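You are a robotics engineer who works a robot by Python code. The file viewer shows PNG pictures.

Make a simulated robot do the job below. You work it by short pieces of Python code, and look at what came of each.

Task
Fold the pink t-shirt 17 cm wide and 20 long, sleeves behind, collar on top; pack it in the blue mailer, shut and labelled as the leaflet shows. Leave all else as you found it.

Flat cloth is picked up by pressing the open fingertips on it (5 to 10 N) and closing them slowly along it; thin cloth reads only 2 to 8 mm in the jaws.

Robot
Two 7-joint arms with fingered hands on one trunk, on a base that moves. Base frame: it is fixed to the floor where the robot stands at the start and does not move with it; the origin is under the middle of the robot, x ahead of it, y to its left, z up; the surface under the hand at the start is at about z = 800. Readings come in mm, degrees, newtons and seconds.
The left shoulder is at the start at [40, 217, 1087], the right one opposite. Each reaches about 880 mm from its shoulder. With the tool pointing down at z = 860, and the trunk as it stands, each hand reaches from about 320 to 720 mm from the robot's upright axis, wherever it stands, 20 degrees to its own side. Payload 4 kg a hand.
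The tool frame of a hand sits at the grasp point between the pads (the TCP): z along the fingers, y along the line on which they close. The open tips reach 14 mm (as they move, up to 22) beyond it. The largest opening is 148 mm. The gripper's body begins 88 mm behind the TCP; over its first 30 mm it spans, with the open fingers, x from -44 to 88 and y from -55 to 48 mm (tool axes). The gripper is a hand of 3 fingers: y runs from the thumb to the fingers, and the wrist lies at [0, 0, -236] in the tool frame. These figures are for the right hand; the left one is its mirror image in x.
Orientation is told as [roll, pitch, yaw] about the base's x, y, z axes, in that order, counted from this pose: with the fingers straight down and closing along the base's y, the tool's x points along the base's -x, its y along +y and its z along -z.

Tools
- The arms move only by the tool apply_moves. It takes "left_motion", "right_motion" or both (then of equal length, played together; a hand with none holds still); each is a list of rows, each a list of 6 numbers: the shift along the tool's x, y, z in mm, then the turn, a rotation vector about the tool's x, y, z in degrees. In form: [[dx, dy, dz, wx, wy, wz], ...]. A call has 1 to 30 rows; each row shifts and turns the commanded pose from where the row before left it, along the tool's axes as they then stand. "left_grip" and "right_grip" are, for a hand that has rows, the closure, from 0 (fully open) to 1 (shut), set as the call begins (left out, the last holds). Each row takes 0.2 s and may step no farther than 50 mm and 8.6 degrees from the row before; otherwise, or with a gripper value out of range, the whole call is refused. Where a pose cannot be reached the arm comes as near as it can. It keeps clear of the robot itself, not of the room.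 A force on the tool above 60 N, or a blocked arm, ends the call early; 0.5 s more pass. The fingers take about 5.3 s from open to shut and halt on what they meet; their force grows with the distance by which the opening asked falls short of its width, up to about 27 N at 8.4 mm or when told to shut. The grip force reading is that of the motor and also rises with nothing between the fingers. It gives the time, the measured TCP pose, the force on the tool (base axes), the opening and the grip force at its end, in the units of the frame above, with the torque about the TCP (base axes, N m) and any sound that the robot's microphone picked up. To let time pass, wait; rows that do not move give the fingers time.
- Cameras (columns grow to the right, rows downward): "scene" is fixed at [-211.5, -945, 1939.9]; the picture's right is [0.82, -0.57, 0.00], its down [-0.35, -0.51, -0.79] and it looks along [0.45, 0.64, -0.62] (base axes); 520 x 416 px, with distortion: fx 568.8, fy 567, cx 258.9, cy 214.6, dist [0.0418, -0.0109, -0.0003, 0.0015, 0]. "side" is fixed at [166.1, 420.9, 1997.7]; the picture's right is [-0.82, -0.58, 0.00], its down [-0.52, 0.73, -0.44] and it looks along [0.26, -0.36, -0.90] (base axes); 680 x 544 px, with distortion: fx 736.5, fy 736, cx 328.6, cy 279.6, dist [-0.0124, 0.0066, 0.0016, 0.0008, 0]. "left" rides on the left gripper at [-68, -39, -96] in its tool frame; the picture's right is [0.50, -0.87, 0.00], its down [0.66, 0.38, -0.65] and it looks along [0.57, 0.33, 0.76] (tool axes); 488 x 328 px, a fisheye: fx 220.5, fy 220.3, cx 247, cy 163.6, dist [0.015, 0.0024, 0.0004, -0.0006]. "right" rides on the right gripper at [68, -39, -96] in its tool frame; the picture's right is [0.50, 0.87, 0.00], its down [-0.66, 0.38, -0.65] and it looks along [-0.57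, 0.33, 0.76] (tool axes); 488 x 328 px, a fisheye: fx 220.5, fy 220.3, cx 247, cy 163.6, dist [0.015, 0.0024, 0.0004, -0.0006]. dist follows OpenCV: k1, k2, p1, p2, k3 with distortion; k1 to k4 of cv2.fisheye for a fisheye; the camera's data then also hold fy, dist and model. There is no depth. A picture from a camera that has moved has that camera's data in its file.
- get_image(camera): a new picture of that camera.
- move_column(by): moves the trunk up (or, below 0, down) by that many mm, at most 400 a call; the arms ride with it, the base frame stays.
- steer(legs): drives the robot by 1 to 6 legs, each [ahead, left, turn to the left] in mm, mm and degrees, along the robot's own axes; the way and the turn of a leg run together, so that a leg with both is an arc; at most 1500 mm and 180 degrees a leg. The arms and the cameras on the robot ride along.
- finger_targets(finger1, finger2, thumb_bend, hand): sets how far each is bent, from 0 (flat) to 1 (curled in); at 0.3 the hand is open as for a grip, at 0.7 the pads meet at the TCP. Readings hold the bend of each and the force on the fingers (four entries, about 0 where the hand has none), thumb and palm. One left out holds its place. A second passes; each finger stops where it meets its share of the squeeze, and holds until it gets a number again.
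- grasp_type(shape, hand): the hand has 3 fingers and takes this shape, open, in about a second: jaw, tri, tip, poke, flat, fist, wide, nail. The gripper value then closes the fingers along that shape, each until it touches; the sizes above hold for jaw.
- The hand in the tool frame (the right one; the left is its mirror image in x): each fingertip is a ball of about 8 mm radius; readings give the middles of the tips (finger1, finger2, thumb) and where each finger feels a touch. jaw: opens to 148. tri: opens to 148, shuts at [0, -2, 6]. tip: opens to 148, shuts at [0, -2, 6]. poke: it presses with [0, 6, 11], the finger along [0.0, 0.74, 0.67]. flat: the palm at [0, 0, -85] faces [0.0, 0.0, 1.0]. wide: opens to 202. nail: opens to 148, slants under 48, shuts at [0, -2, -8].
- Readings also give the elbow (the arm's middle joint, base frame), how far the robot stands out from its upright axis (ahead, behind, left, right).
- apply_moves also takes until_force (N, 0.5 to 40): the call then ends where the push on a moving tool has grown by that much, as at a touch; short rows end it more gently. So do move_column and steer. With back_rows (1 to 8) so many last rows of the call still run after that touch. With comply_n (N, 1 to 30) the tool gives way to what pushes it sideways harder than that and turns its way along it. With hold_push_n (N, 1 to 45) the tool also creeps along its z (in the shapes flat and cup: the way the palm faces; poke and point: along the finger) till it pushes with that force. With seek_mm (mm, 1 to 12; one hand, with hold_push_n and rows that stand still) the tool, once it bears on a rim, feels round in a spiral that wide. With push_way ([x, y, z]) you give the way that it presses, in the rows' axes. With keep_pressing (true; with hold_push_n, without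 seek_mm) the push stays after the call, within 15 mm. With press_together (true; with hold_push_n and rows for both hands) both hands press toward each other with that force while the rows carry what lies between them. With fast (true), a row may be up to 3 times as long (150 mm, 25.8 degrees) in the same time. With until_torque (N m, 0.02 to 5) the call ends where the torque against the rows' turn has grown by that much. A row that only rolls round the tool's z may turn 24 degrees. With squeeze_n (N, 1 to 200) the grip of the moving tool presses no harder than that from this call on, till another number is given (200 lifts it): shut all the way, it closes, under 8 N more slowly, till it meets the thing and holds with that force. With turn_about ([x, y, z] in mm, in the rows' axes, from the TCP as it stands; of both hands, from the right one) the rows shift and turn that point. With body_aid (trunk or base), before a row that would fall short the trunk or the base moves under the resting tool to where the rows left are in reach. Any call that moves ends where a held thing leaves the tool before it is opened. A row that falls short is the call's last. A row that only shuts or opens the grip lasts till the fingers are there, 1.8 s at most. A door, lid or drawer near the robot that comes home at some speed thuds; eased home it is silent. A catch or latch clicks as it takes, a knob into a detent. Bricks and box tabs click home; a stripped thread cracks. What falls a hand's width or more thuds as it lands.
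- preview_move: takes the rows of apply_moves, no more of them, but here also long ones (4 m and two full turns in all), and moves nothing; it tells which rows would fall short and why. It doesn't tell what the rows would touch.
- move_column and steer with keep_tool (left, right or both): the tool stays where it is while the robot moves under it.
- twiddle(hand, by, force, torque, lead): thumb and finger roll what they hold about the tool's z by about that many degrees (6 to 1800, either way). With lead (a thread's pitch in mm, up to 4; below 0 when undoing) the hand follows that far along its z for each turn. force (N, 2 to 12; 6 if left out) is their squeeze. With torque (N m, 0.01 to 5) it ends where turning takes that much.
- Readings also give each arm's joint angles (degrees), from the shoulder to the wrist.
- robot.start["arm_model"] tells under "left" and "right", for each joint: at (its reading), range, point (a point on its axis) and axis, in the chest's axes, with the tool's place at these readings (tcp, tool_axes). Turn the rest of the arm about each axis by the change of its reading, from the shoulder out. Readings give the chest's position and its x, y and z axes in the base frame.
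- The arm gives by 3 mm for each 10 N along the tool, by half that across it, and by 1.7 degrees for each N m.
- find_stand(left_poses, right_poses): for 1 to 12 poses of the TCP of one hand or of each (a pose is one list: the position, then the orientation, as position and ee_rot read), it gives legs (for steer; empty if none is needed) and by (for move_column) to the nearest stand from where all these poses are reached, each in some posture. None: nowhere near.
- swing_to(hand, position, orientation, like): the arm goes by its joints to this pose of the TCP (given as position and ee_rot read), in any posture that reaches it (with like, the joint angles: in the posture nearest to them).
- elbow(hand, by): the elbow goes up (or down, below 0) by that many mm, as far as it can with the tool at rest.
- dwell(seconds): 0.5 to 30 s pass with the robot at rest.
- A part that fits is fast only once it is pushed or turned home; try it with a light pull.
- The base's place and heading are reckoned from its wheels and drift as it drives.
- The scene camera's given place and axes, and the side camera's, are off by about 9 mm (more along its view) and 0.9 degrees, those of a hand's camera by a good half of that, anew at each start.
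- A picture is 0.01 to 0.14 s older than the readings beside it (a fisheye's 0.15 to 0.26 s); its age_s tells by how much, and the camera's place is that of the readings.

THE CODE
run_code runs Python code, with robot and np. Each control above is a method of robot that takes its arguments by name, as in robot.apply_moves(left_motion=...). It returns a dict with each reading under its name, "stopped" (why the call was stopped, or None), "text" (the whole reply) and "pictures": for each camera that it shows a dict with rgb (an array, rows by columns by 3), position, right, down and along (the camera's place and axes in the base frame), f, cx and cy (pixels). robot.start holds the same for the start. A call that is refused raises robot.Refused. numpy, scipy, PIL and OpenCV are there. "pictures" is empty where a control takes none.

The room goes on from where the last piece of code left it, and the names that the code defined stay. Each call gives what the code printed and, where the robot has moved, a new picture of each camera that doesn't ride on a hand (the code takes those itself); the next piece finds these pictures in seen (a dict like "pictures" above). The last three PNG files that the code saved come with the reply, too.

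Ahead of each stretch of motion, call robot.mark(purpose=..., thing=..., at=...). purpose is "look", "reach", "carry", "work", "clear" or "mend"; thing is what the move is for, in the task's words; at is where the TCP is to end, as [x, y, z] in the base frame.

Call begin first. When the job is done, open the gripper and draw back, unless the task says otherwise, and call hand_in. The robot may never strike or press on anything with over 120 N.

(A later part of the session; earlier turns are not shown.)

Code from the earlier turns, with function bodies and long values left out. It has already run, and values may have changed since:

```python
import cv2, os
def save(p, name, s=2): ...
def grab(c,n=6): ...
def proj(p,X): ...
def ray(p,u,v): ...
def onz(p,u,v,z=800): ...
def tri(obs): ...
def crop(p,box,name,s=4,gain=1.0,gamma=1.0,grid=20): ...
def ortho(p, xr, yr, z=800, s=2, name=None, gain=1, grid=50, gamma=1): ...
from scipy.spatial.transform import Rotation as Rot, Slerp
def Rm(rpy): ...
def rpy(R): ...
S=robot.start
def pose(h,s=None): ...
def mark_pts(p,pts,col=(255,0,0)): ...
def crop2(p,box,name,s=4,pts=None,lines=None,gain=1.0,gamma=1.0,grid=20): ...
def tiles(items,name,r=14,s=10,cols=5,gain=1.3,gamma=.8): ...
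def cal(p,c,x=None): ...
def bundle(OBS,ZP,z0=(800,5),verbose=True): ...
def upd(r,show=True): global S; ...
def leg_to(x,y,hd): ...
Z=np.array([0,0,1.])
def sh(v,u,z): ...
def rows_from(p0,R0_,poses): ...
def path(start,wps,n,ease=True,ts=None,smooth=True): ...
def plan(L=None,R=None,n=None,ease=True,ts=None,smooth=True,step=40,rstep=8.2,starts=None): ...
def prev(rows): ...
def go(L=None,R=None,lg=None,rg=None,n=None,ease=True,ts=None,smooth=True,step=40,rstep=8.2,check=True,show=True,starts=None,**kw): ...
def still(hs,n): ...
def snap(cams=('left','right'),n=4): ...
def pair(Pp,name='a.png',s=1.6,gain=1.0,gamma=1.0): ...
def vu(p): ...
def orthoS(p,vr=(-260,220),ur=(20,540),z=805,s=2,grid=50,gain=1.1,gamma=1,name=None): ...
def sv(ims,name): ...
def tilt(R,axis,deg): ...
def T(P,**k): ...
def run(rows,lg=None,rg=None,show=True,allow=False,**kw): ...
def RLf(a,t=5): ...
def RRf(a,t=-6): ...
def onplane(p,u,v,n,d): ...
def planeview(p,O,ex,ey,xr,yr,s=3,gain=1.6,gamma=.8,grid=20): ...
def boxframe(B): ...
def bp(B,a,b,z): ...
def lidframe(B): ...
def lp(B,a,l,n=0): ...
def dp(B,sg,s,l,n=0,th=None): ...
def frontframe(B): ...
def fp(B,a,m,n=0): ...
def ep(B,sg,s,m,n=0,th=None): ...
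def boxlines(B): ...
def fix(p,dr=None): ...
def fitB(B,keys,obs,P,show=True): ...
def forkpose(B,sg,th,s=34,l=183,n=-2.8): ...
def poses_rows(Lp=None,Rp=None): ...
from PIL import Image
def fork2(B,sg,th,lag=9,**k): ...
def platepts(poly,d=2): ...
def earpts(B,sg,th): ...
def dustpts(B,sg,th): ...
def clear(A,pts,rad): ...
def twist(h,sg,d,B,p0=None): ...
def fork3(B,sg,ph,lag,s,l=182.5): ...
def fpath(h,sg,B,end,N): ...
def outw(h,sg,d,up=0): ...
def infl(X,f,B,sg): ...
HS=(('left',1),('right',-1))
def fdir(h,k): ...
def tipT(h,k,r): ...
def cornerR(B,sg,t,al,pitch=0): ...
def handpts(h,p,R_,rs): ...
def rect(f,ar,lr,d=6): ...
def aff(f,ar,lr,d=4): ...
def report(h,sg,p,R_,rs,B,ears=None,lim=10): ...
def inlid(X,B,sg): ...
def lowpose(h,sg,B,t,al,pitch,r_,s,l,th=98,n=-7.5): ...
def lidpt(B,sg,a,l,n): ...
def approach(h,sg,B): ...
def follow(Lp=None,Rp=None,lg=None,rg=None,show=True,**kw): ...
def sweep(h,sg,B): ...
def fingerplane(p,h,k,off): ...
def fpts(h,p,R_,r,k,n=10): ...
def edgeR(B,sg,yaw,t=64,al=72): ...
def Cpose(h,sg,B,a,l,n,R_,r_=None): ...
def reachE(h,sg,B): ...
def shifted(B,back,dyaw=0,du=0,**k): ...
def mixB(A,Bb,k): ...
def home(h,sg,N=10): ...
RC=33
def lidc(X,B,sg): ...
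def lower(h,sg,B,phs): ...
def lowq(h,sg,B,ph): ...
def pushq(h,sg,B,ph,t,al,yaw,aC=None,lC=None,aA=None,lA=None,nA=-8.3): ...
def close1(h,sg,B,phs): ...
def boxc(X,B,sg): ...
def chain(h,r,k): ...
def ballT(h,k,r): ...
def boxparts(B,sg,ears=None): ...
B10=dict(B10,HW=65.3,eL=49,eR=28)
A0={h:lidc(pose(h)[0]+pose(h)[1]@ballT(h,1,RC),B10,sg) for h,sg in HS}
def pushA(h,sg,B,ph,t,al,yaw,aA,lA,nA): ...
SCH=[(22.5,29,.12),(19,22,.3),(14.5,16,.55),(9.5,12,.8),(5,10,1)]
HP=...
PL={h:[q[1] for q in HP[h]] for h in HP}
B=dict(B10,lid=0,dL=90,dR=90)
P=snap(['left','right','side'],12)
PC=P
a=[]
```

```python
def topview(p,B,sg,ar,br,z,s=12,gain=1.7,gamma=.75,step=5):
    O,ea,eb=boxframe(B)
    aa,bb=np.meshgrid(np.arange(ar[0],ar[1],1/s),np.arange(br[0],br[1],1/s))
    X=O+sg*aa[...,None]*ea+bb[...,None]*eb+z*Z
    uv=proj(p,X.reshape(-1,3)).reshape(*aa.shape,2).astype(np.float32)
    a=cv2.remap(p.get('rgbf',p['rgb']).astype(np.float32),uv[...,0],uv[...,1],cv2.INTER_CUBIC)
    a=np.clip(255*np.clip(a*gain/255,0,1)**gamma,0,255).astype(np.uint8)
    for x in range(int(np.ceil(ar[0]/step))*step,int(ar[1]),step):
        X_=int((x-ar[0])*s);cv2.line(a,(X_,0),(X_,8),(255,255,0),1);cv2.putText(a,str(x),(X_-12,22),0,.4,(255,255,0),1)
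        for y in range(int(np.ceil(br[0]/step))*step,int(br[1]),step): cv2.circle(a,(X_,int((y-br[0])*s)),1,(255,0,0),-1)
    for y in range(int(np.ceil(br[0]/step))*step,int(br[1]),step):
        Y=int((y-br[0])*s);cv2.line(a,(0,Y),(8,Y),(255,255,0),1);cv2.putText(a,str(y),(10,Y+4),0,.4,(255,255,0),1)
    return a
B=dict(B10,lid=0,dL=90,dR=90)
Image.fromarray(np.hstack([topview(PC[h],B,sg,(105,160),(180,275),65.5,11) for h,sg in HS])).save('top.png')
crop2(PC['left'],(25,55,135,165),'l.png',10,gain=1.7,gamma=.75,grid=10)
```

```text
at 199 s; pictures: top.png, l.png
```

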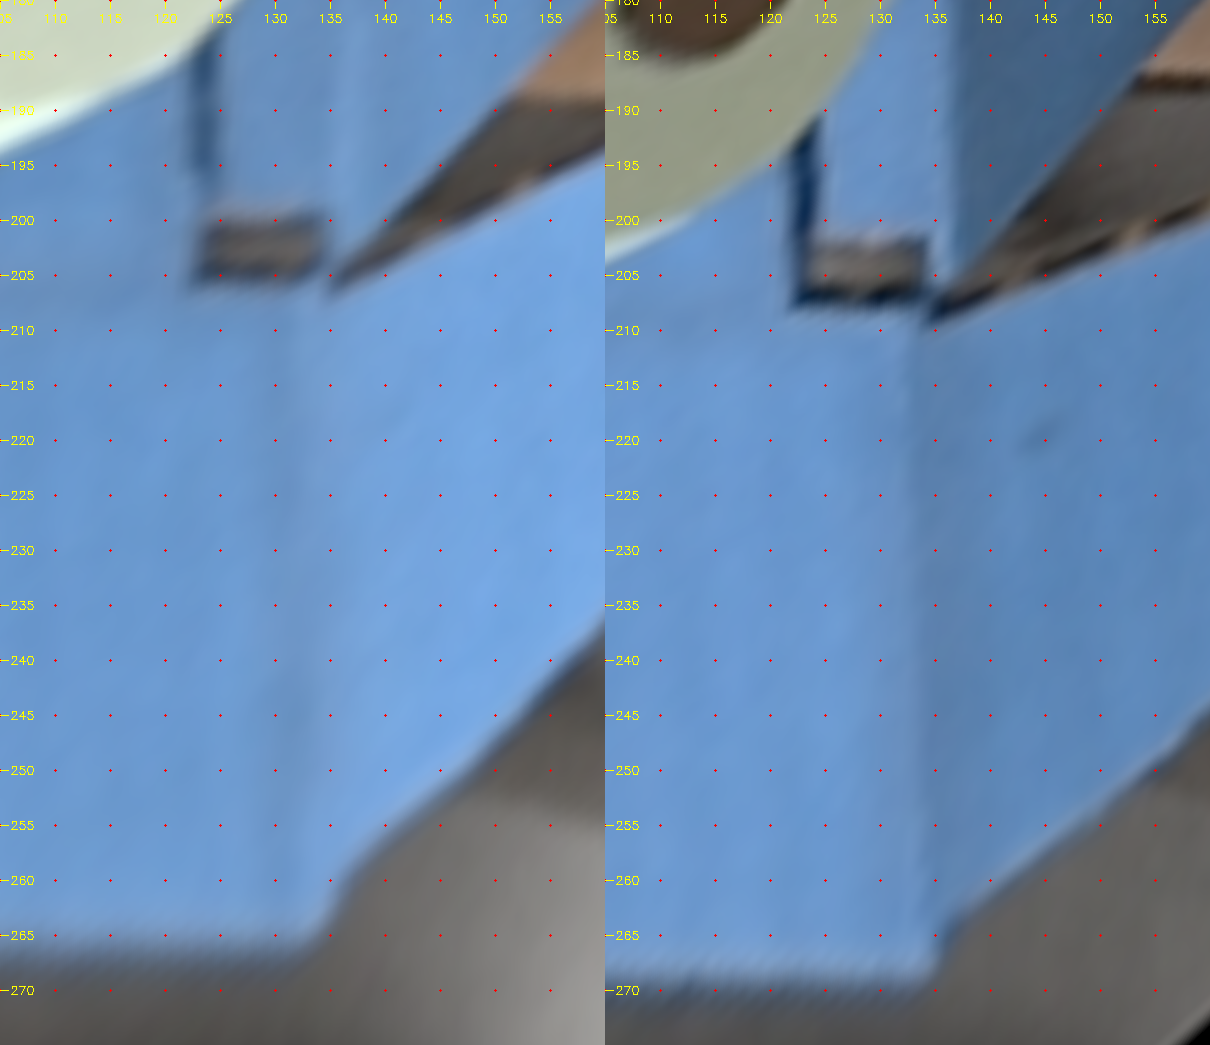

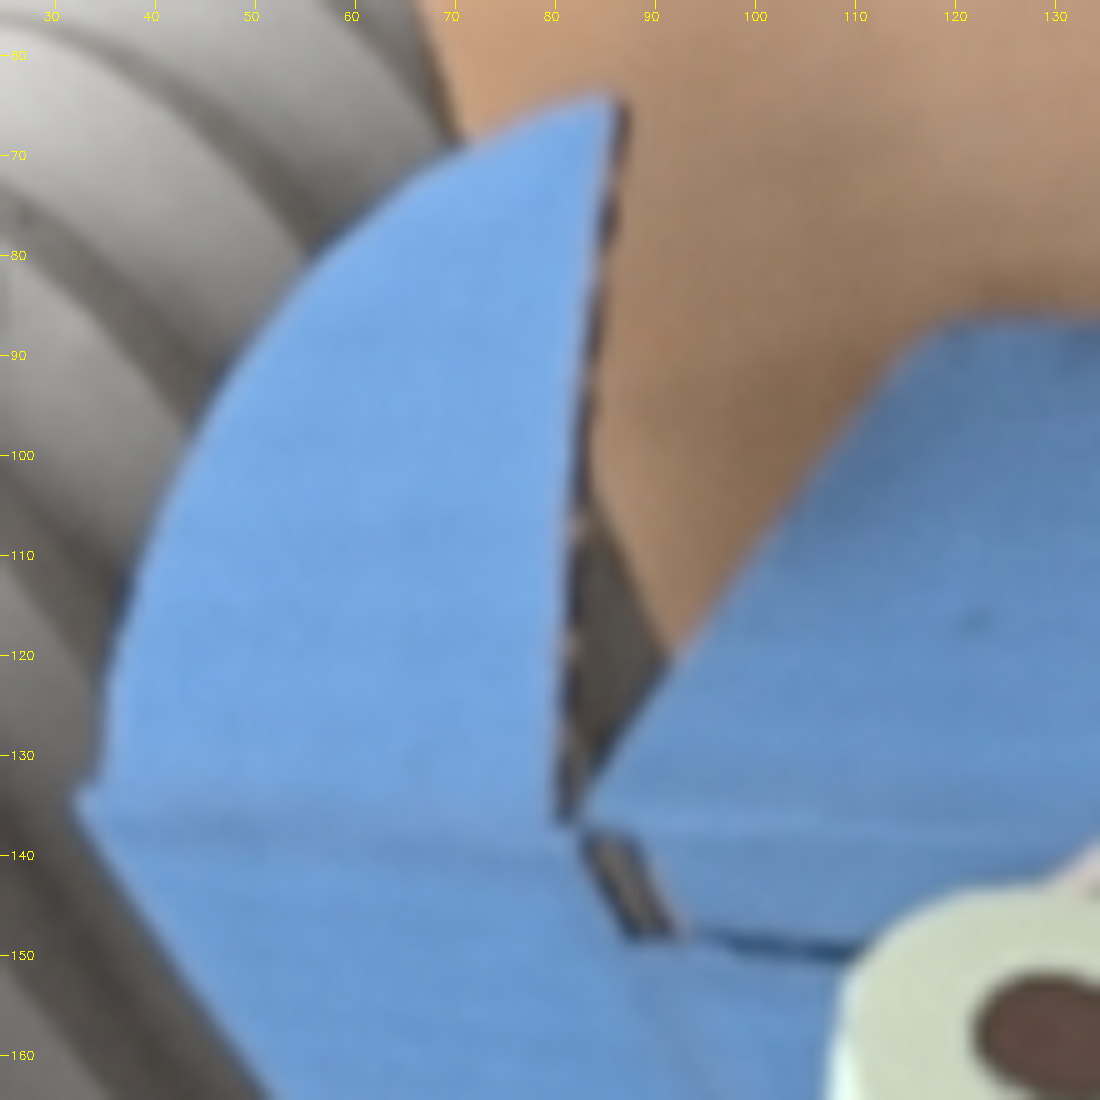

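```python
Image.fromarray(np.hstack([topview(PC['side'],B,sg,(105,160),(180,230),64.5,11) for h,sg in HS])).save('top.png')
for k,v in list(globals().items()):
    if isinstance(v,dict):
        if 'rgb' in v and 'position' in v: print(k,v.get('cam'),np.round(vu(np.array(v['position']))))
        else:
            q=[(c,np.round(vu(np.array(w['position']))).tolist()) for c,w in v.items() if isinstance(w,dict) and 'rgb' in w and c in('left','right')]
            if q: print(k,q)
import os;print(sorted(os.listdir('.')))
```

```text
P [('left', [-93.0, -71.0, 959.0]), ('right', [-110.0, -538.0, 955.0])]
P0 [('left', [149.0, -83.0, 1054.0]), ('right', [-177.0, -529.0, 1091.0])]
pp None [-177. -529. 1091.]
P1 [('left', [116.0, 520.0, 1058.0]), ('right', [-173.0, 55.0, 1090.0])]
P2 [('left', [85.0, -101.0, 1142.0]), ('right', [74.0, -500.0, 1137.0])]
P3 [('left', [63.0, 455.0, 1040.0]), ('right', [76.0, 34.0, 1037.0])]
P4 [('left', [139.0, 490.0, 1035.0]), ('right', [105.0, 52.0, 1031.0])]
P5 [('left', [109.0, 192.0, 1012.0]), ('right', [-40.0, 56.0, 995.0])]
ct right [-448. -337.  -96.]
P6 [('left', [-67.0, -176.0, 1070.0]), ('right', [-145.0, -417.0, 1054.0])]
P7 [('left', [-23.0, -189.0, 972.0]), ('right', [-100.0, -428.0, 963.0])]
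P8 [('left', [98.0, -36.0, 1202.0]), ('right', [89.0, -569.0, 1197.0])]
PC [('left', [-93.0, -71.0, 959.0]), ('right', [-110.0, -538.0, 955.0])]
['.link', '.mark', '.new', '.shown', 'a.png', 'b.png', 'c.png', 'f.png', 'hands.png', 'l.png', 'now.json', 'pics', 'printed.txt', 'r.png', 's.png', 'sc.png', 'scene.png', 'side.png', 't.png', 'top.png']
at 199 s; pictures: top.png
```

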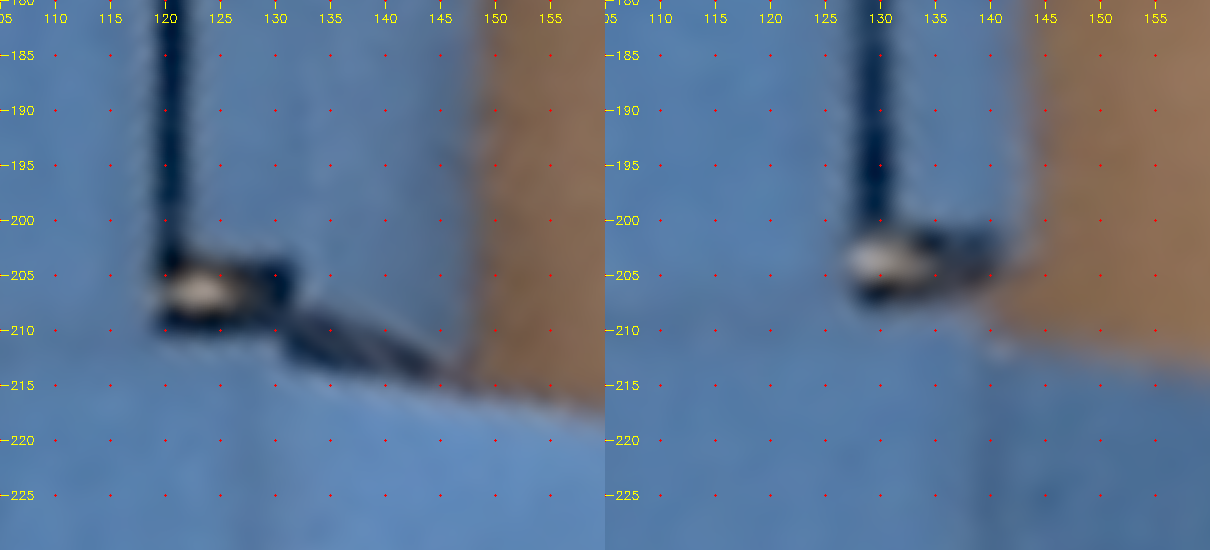

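```python
B11=dict(B10,lid=0.4,dL=90,dR=90,fr=0,D=205.3,L=208.3,H=63.2,yaw=-1.6)
RT=53
def Brot(B,sg):
    O,ea,eb=boxframe(B);return O,sg*ea,eb
def tuckpose(h,sg,B,t,psi=0,yaw=27,aA=None,bA=162,dz=0,r_=None,da=0):
    r_=r_ or RT;O,out,eb=Brot(B,sg);ax=np.cross(Z,eb)
    R_=tilt(edgeR(B,sg,yaw,t,30),ax,psi)
    A=O+(aA+da)*out+bA*eb+(65.6+8+dz)*Z
    return A-R_@ballT(h,1,r_),R_
def solve_state(h,sg,B,p,R_,r_,e0,fr0=0):
    k='eL' if sg>0 else 'eR';Bk=dict(B);X1=p+R_@ballT(h,0,r_);X2=p+R_@ballT(h,2,r_)
    O,ea,el,en=lidframe(B);d=X1-(O+B['L']*el);m,n=d@el,d@en
    fr=max(fr0,np.degrees(np.arctan2(n,m)+np.arcsin(min(1,9.2/np.hypot(m,n)))));Bk['fr']=fr
    O,ea,em,en=frontframe(Bk);d=X2-(O+sg*132.5*ea);x,n,m2=d@ea*sg,d@en,d@em
    e=max(e0,np.degrees(np.arctan2(n,x)+np.arcsin(min(1,9.2/np.hypot(x,n)))));Bk[k]=e
    return Bk,fr,e,(X1-O)@em,(np.sqrt(max(0,x*x+n*n-85)),m2)
h,sg='left',1
for yaw,t in[(22,28),(27,28),(27,30)]:
    p,R_=tuckpose(h,sg,B11,t,0,yaw,0);aA=141.7-boxc(p+R_@ballT(h,2,RT),B11,sg)[0]
    p,R_=tuckpose(h,sg,B11,t,0,yaw,aA)
    print(yaw,t,'aA',round(aA,1),[np.round(boxc(p+R_@ballT(h,k,RT),B11,sg)).tolist() for k in range(3)],'cam',np.round(boxc(p+R_@np.array([-68,-39,-96]),B11,sg)),'wrist',np.round(boxc(p-236*R_[:,2],B11,sg)))
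YW,TT=23,29
p,R_=tuckpose(h,sg,B11,TT,0,YW,0);AA=141.7-boxc(p+R_@ballT(h,2,RT),B11,sg)[0]
SEQ=[(3,0),(10,0),(20,0),(29,0),(29,3),(29,8),(29,13),(20,17),(8,22),(0,28),(-3,35),(-3,41),(-3,46)]
for t,psi in SEQ:
    p,R_=tuckpose(h,sg,B11,t,psi,YW,AA,160)
    Bk,fr,e,m,sm=solve_state(h,sg,B11,p,R_,RT,28 if psi<5 else 90)
    print(t,psi,'fr %.1f e %.1f m %.0f'%(fr,e,m),np.round(sm),np.round(boxc(p+R_@ballT(h,2,RT),B11,sg)),'wrist',np.round(vu(p-236*R_[:,2])),report(h,sg,p,R_,RT,Bk,None,7))
```

```text
22 28 aA 93.8 [[59.0, 247.0, 74.0], [94.0, 162.0, 74.0], [142.0, 231.0, 36.0]] cam [150. 308. 135.] wrist [205. 256. 277.]
27 28 aA 100.0 [[58.0, 244.0, 74.0], [100.0, 162.0, 74.0], [142.0, 235.0, 36.0]] cam [143. 312. 135.] wrist [202. 266. 277.]
27 30 aA 101.2 [[60.0, 244.0, 74.0], [101.0, 162.0, 74.0], [142.0, 234.0, 34.0]] cam [146. 313. 131.] wrist [210. 269. 272.]
3 0 fr 0.8 e 28.0 m 36 [17. 25.] [151. 233.  69.] wrist [-217. -192. 1116.] f1-lid 0, f0-front 0, f2-ear 4
10 0 fr 0.8 e 46.1 m 36 [15. 25.] [150. 233.  60.] wrist [-228. -165. 1110.] f1-lid 0, f0-front 0, f2-ear 0
20 0 fr 0.8 e 76.1 m 36 [21. 23.] [146. 231.  46.] wrist [-242. -128. 1094.] f1-lid 0, f0-front 0, f2-ear 0
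29 0 fr 0.8 e 90.0 m 36 [29. 21.] [142. 229.  35.] wrist [-254.  -97. 1075.] f1-lid 0, f0-front 0, f2-ear 0
29 3 fr 7.9 e 90.0 m 35 [30. 23.] [142. 227.  31.] wrist [-265.  -97. 1069.] f1-lid 0, f0-front 0, f2-ear 0, f2-table 24
29 8 fr 20.0 e 90.0 m 34 [32. 27.] [142. 223.  26.] wrist [-281.  -96. 1059.] f1-lid 0, f0-front 0, f2-ear 0, f2-table 18
29 13 fr 31.9 e 90.0 m 34 [32. 32.] [142. 219.  20.] wrist [-297.  -96. 1048.] f1-lid 0, f0-front 0, f2-ear 0, f2-table 13
20 17 fr 41.0 e 90.0 m 35 [23. 34.] [146. 220.  27.] wrist [-303. -126. 1060.] f1-lid 0, f0-front 0, f2-ear 5, f2-table 19
8 22 fr 51.6 e 90.0 m 37 [16. 32.] [150. 224.  36.] wrist [-309. -170. 1070.] f1-lid 0, f0-front 0
0 28 fr 63.0 e 90.0 m 39 [16. 30.] [151. 225.  39.] wrist [-321. -201. 1065.] f1-lid 0, f0-front 0
-3 35 fr 74.4 e 90.0 m 44 [17. 32.] [151. 222.  35.] wrist [-340. -212. 1048.] f1-lid 0, f0-front 0, f0-table 17
-3 41 fr 82.8 e 90.0 m 48 [17. 37.] [151. 218.  29.] wrist [-357. -212. 1028.] f1-lid 0, f0-front 0, f0-table 10, f2-table 21
-3 46 fr 89.1 e 90.0 m 52 [16. 41.] [151. 214.  24.] wrist [-370. -212. 1010.] f1-lid 0, f0-front 0, f0-wall 6, f0-table 5, f2-table 16
at 199 s; pictures: none, as the robot has not moved
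```

```python
robot.mark(purpose='work',thing='lid of the blue mailer (held shut while the base makes room)',at=[float(x) for x in pose('left')[0]])
r=upd(robot.steer(legs=[[-140,0,0]],keep_tool='both'))
print(S['left_finger forces'],S['right_finger forces'])
P=snap(['left','right','side'],6);P['side']=fix(P['side'])
Image.fromarray(np.hstack([topview(P[h],B11,sg,(105,160),(180,275),65.5,11) for h,sg in HS])).save('top.png')
pair(P,'hands.png',gain=1.2)
```

```text
t 203.1 stopped None base [-229.0, -20.8, 3.9] chest z 1085.4
  left [415.0, 154.9, 875.2] [5.5, 8.6, 130.7] F [-1.1, 1.3, 2.9] gap 48.8 gf 0.1 elb [148.0, 307.0, 1101.0] q [92.5, 17.8, -90.3, 51.3, -112.7, 103.2, 37.4]
  right [425.7, -120.5, 875.1] [5.7, -8.2, 53.9] F [-1.9, 1.5, 4.2] gap 50.0 gf 0.0 elb [186.0, -313.0, 1096.0] q [91.5, 21.3, -87.9, 56.3, -115.6, 104.4, 41.7]
  * left_touch [None, [28.9, 13.3, 15.2], None]
  * right_touch [None, [-29.3, 11.6, 15.7], None]
[0.1, 2.2, 0.0, 0.0, 0.0, 0.1] [0.1, 4.6, 0.0, 0.0, 0.1, 0.0]
at 203 s; pictures: scene, side, top.png, hands.png
```

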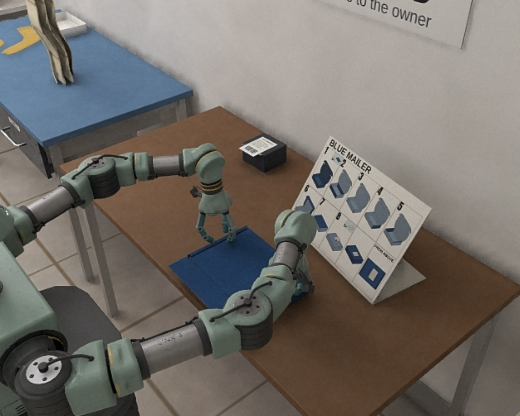

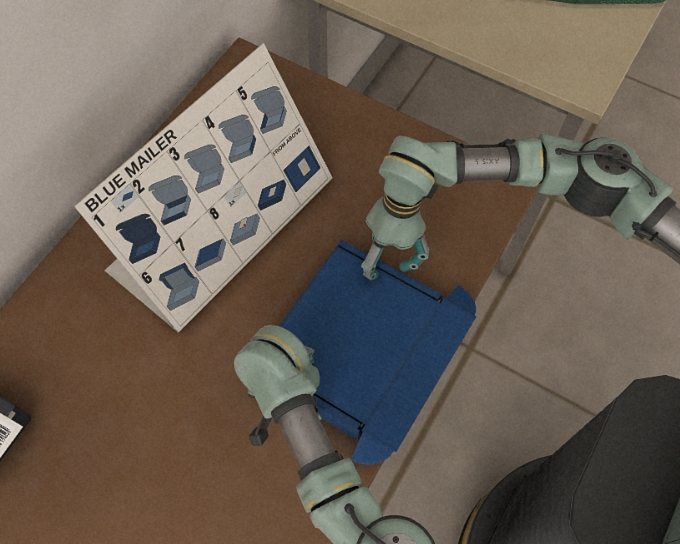

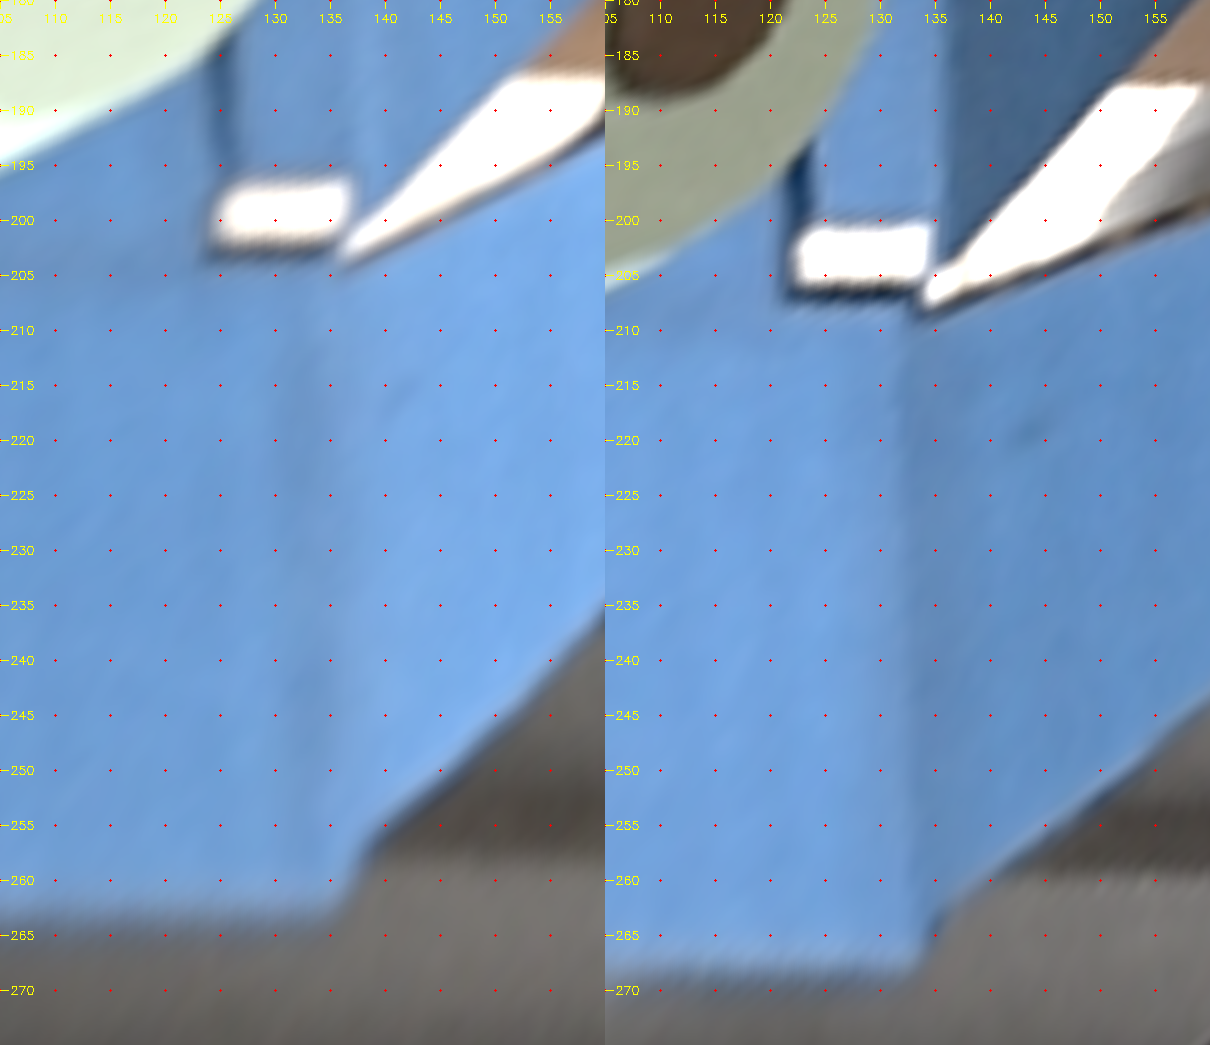

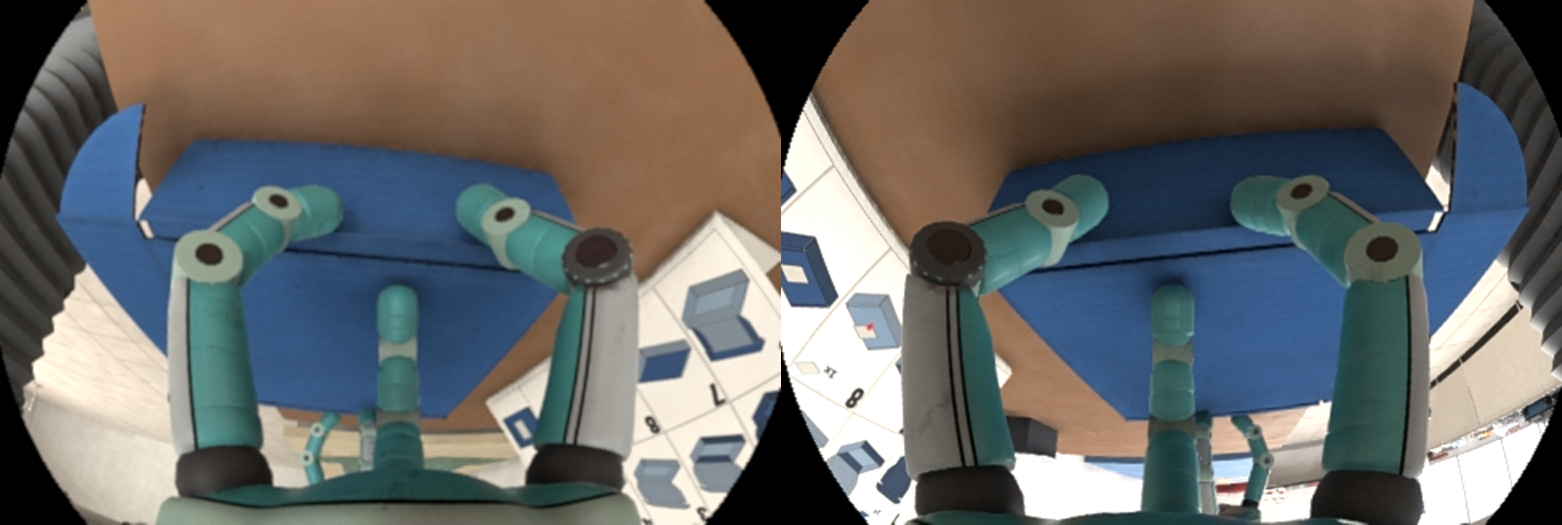

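```python
B12=dict(B11,yaw=-2.4,u=B11['u']-1.5,v=B11['v']+1.6)
BA=160
def tp(h,sg,B,t,psi,dz=0,da=0,db=0): return tuckpose(h,sg,B,t,psi,YW,AA,BA+db,dz,None,da)
def tocorner(h,sg,B):
    p,R_=pose(h);pe,Re=tp(h,sg,B,4,-4,7)
    sl=lambda k:Rot.from_rotvec(k*Rot.from_matrix(Re@R_.T).as_rotvec()).as_matrix()@R_
    W=[(p+(pe-p)*.04+17*Z,sl(.04)),(p+(pe-p)*.5+26*Z,sl(.5)),(p+(pe-p)*.93+10*Z,sl(.95)),(pe,Re)]
    return path(pose(h),W,14,True,[0,.12,.5,.9,1])
PLl=tocorner('left',1,B12)
rows=poses_rows(PLl,None);print(np.linalg.norm(np.array(rows['left'])[:,3:],axis=1).max(),prev(rows))
print([report('left',1,p,R_,min(53,33+2.8*(i+1)),B12,None,6) for i,(p,R_) in enumerate(PLl)])
```

```text
8.49092989646884 every row is in reach
left fingertips at the last pose, as now bent (base frame): [[277.0, 88.0, 888.0], [328.0, 112.0, 884.0], [282.0, 144.0, 884.0]]
['', '', '', '', '', '', '', '', '', '', '', '', '', '']
at 203 s; pictures: scene, side
```

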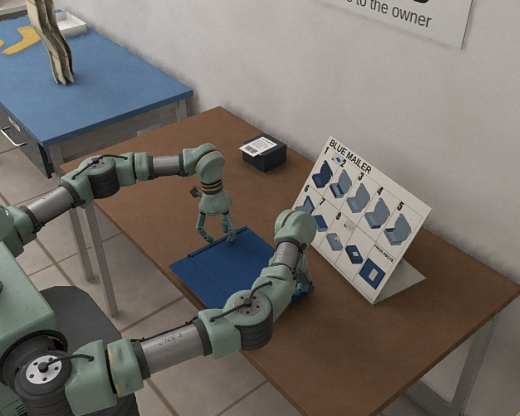

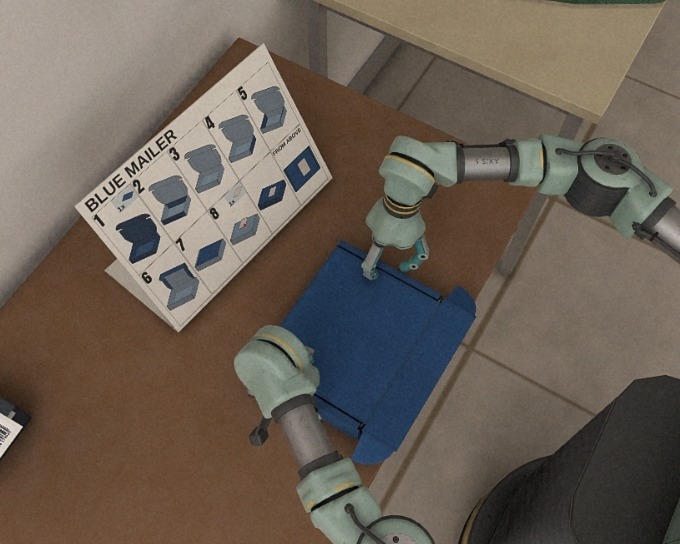

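```python
robot.mark(purpose='reach',thing='left ear and front flap of the blue mailer',at=[float(x) for x in PLl[-1][0]])
r=follow(PLl,None,0.392,None)
print(S['left_finger forces'],S['right_finger forces'],S['left_fingertips'])
P=snap(['left','right'],8)
crop2(P['left'],(60,40,440,328),'l.png',3.2,lines=boxlines(B12),gain=1.5,gamma=.8)
Image.fromarray(np.hstack([topview(P[h],B12,sg,(105,160),(180,275),65.5,11) for h,sg in HS])).save('top.png')
```

```text
t 206.5 stopped None base [-229.0, -20.8, 3.9] chest z 1085.3
  left [295.6, 114.8, 891.1] [2.5, -3.8, -155.1] F [0.2, 0.4, 1.1] gap 90.7 gf 0.0 elb [132.0, 351.0, 1096.0] q [91.0, 25.2, -83.5, 88.1, -124.3, 116.3, 135.5]
  right [426.1, -120.7, 875.0] [5.8, -8.2, 53.9] F [0.6, 0.2, 1.4] gap 50.7 gf 0.0 elb [185.0, -314.0, 1097.0] q [91.5, 21.4, -87.8, 56.6, -115.6, 104.5, 41.9]
  * right_touch [None, [-31.3, 12.5, 15.0], None]
  * left joints allow a turn about the tool's z of [310.0, -60.0]
[0.0, 0.0, 0.0, 0.0, 0.0, 0.0] [0.1, 1.8, 0.1, 0.0, 0.0, 0.1] [[-46.1, 26.4, 6.2], [46.5, 26.7, 6.1], [-0.6, -52.8, 5.7]]
at 207 s; pictures: scene, side, l.png, top.png
```

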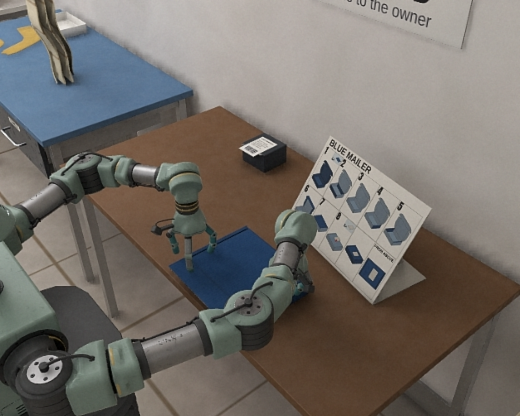

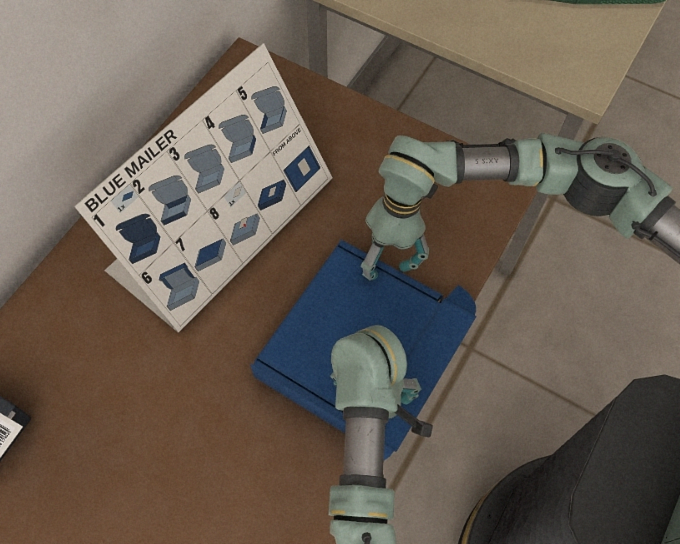

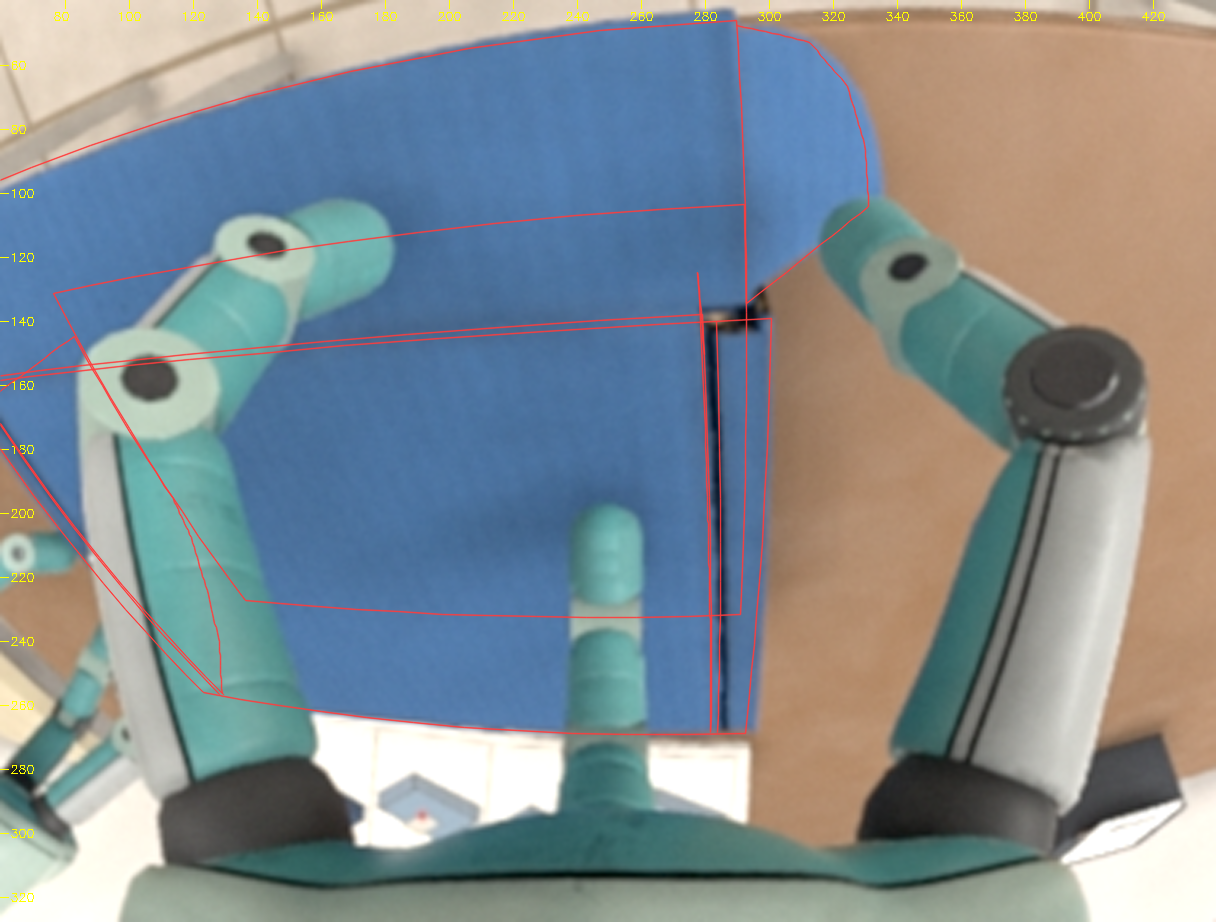

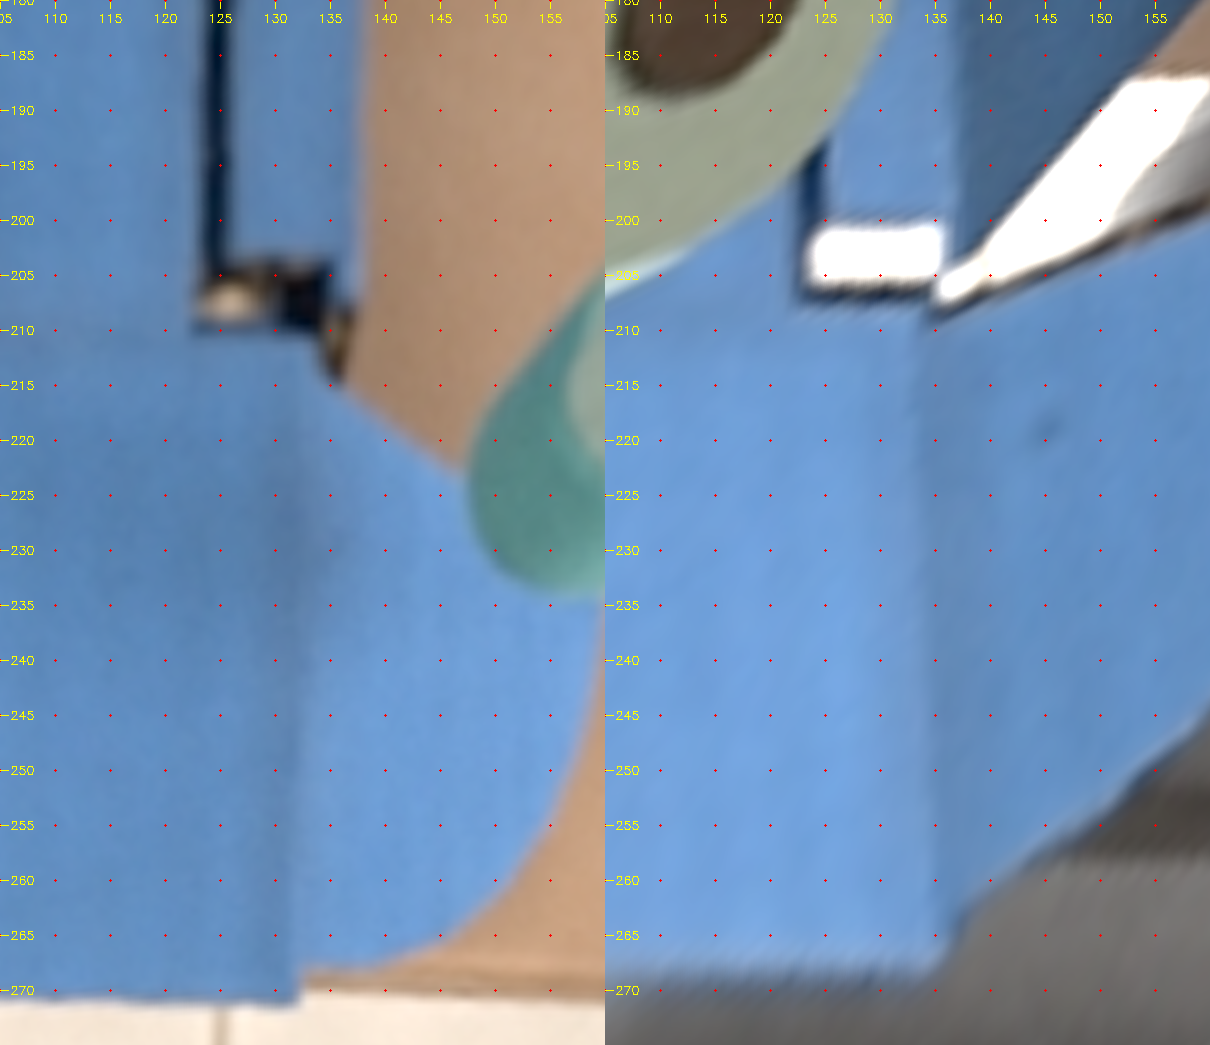

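```python
B13=dict(B11,yaw=-1.7,u=B11['u']+1.1,v=B11['v']-0.2)
NOM={}
def tocorner(h,sg,B):
    p,R_=pose(h);pe,Re=tp(h,sg,B,4,-4,7)
    sl=lambda k:Rot.from_rotvec(k*Rot.from_matrix(Re@R_.T).as_rotvec()).as_matrix()@R_
    W=[(p+(pe-p)*.04+17*Z,sl(.04)),(p+(pe-p)*.5+26*Z,sl(.5)),(p+(pe-p)*.93+10*Z,sl(.95)),(pe,Re)]
    return path(pose(h),W,15,True,[0,.12,.5,.9,1])
PLr=tocorner('right',-1,B13)
Ld=[tp('left',1,B13,4,-4,dz) for dz in(3,0,-2.0)]
robot.mark(purpose='work',thing='lid of the blue mailer',at=[float(x) for x in Ld[-1][0]])
r=follow(Ld,None);NOM['left']=Ld[-1]
print(S['left_finger forces'],S['right_finger forces'],S['left_fingertips'])
assert 1.0<S['left_finger forces'][1]<12
rows=poses_rows(None,PLr);print(np.linalg.norm(np.array(rows['right'])[:,3:],axis=1).max(),prev(rows))
robot.mark(purpose='reach',thing='right ear and front flap of the blue mailer',at=[float(x) for x in PLr[-1][0]])
r=follow(None,PLr,None,0.392)
print(S['left_finger forces'],S['right_finger forces'],S['right_fingertips'])
P=snap(['left','right'],8)
pair(P,'hands.png',gain=1.2)
Image.fromarray(np.hstack([topview(P[h],B13,sg,(105,160),(180,275),65.5,11) for h,sg in HS])).save('top.png')
```

```text
t 207.6 stopped None base [-229.0, -20.8, 3.9] chest z 1085.4
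  left [292.6, 114.9, 882.6] [2.3, -3.3, -154.6] F [1.2, 0.9, 2.9] gap 90.7 gf 0.0 elb [131.0, 353.0, 1090.0] q [90.1, 25.5, -83.6, 89.5, -125.3, 115.7, 137.3]
  right [425.9, -120.7, 875.1] [5.8, -8.3, 53.9] F [0.8, 0.7, 0.8] gap 50.3 gf 0.1 elb [185.0, -314.0, 1097.0] q [91.5, 21.4, -87.8, 56.6, -115.6, 104.4, 41.8]
  * left_touch [None, [50.1, 22.9, 14.8], None]
  * right_touch [None, [-31.4, 11.9, 15.7], None]
  * left joints allow a turn about the tool's z of [310.0, -60.0]
[0.0, 1.9, 0.1, 0.0, 0.0, 0.0] [0.0, 1.2, 0.1, 0.1, 0.0, 0.1] [[-46.1, 26.4, 6.2], [46.5, 26.7, 6.1], [-0.6, -52.8, 5.7]]
7.881484950110424 every row is in reach
right fingertips at the last pose, as now bent (base frame): [[280.0, -65.0, 887.0], [334.0, -84.0, 884.0], [289.0, -121.0, 883.0]]
t 211.1 stopped None base [-229.0, -20.9, 3.9] chest z 1085.4
  left [292.7, 114.7, 882.2] [2.3, -3.2, -154.6] F [1.6, 0.8, 4.0] gap 90.3 gf 0.1 elb [131.0, 353.0, 1090.0] q [90.0, 25.5, -83.6, 89.5, -125.3, 115.6, 137.3]
  right [301.2, -90.6, 891.0] [2.5, 3.6, -20.7] F [0.5, 0.0, 0.1] gap 89.5 gf 0.1 elb [176.0, -349.0, 1084.0] q [88.8, 27.1, -80.0, 91.4, -128.1, 119.6, 138.7]
  * left_touch [None, [49.6, 23.6, 15.1], None]
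  * right joints allow a turn about the tool's z of [50.0, -320.0]
[0.0, 3.0, 0.0, 0.1, 0.0, 0.0] [0.0, 0.0, 0.0, 0.1, 0.1, 0.0] [[45.0, 26.3, 5.5], [-45.9, 27.3, 6.5], [-0.4, -52.6, 6.4]]
at 211 s; pictures: scene, side, hands.png, top.png
```

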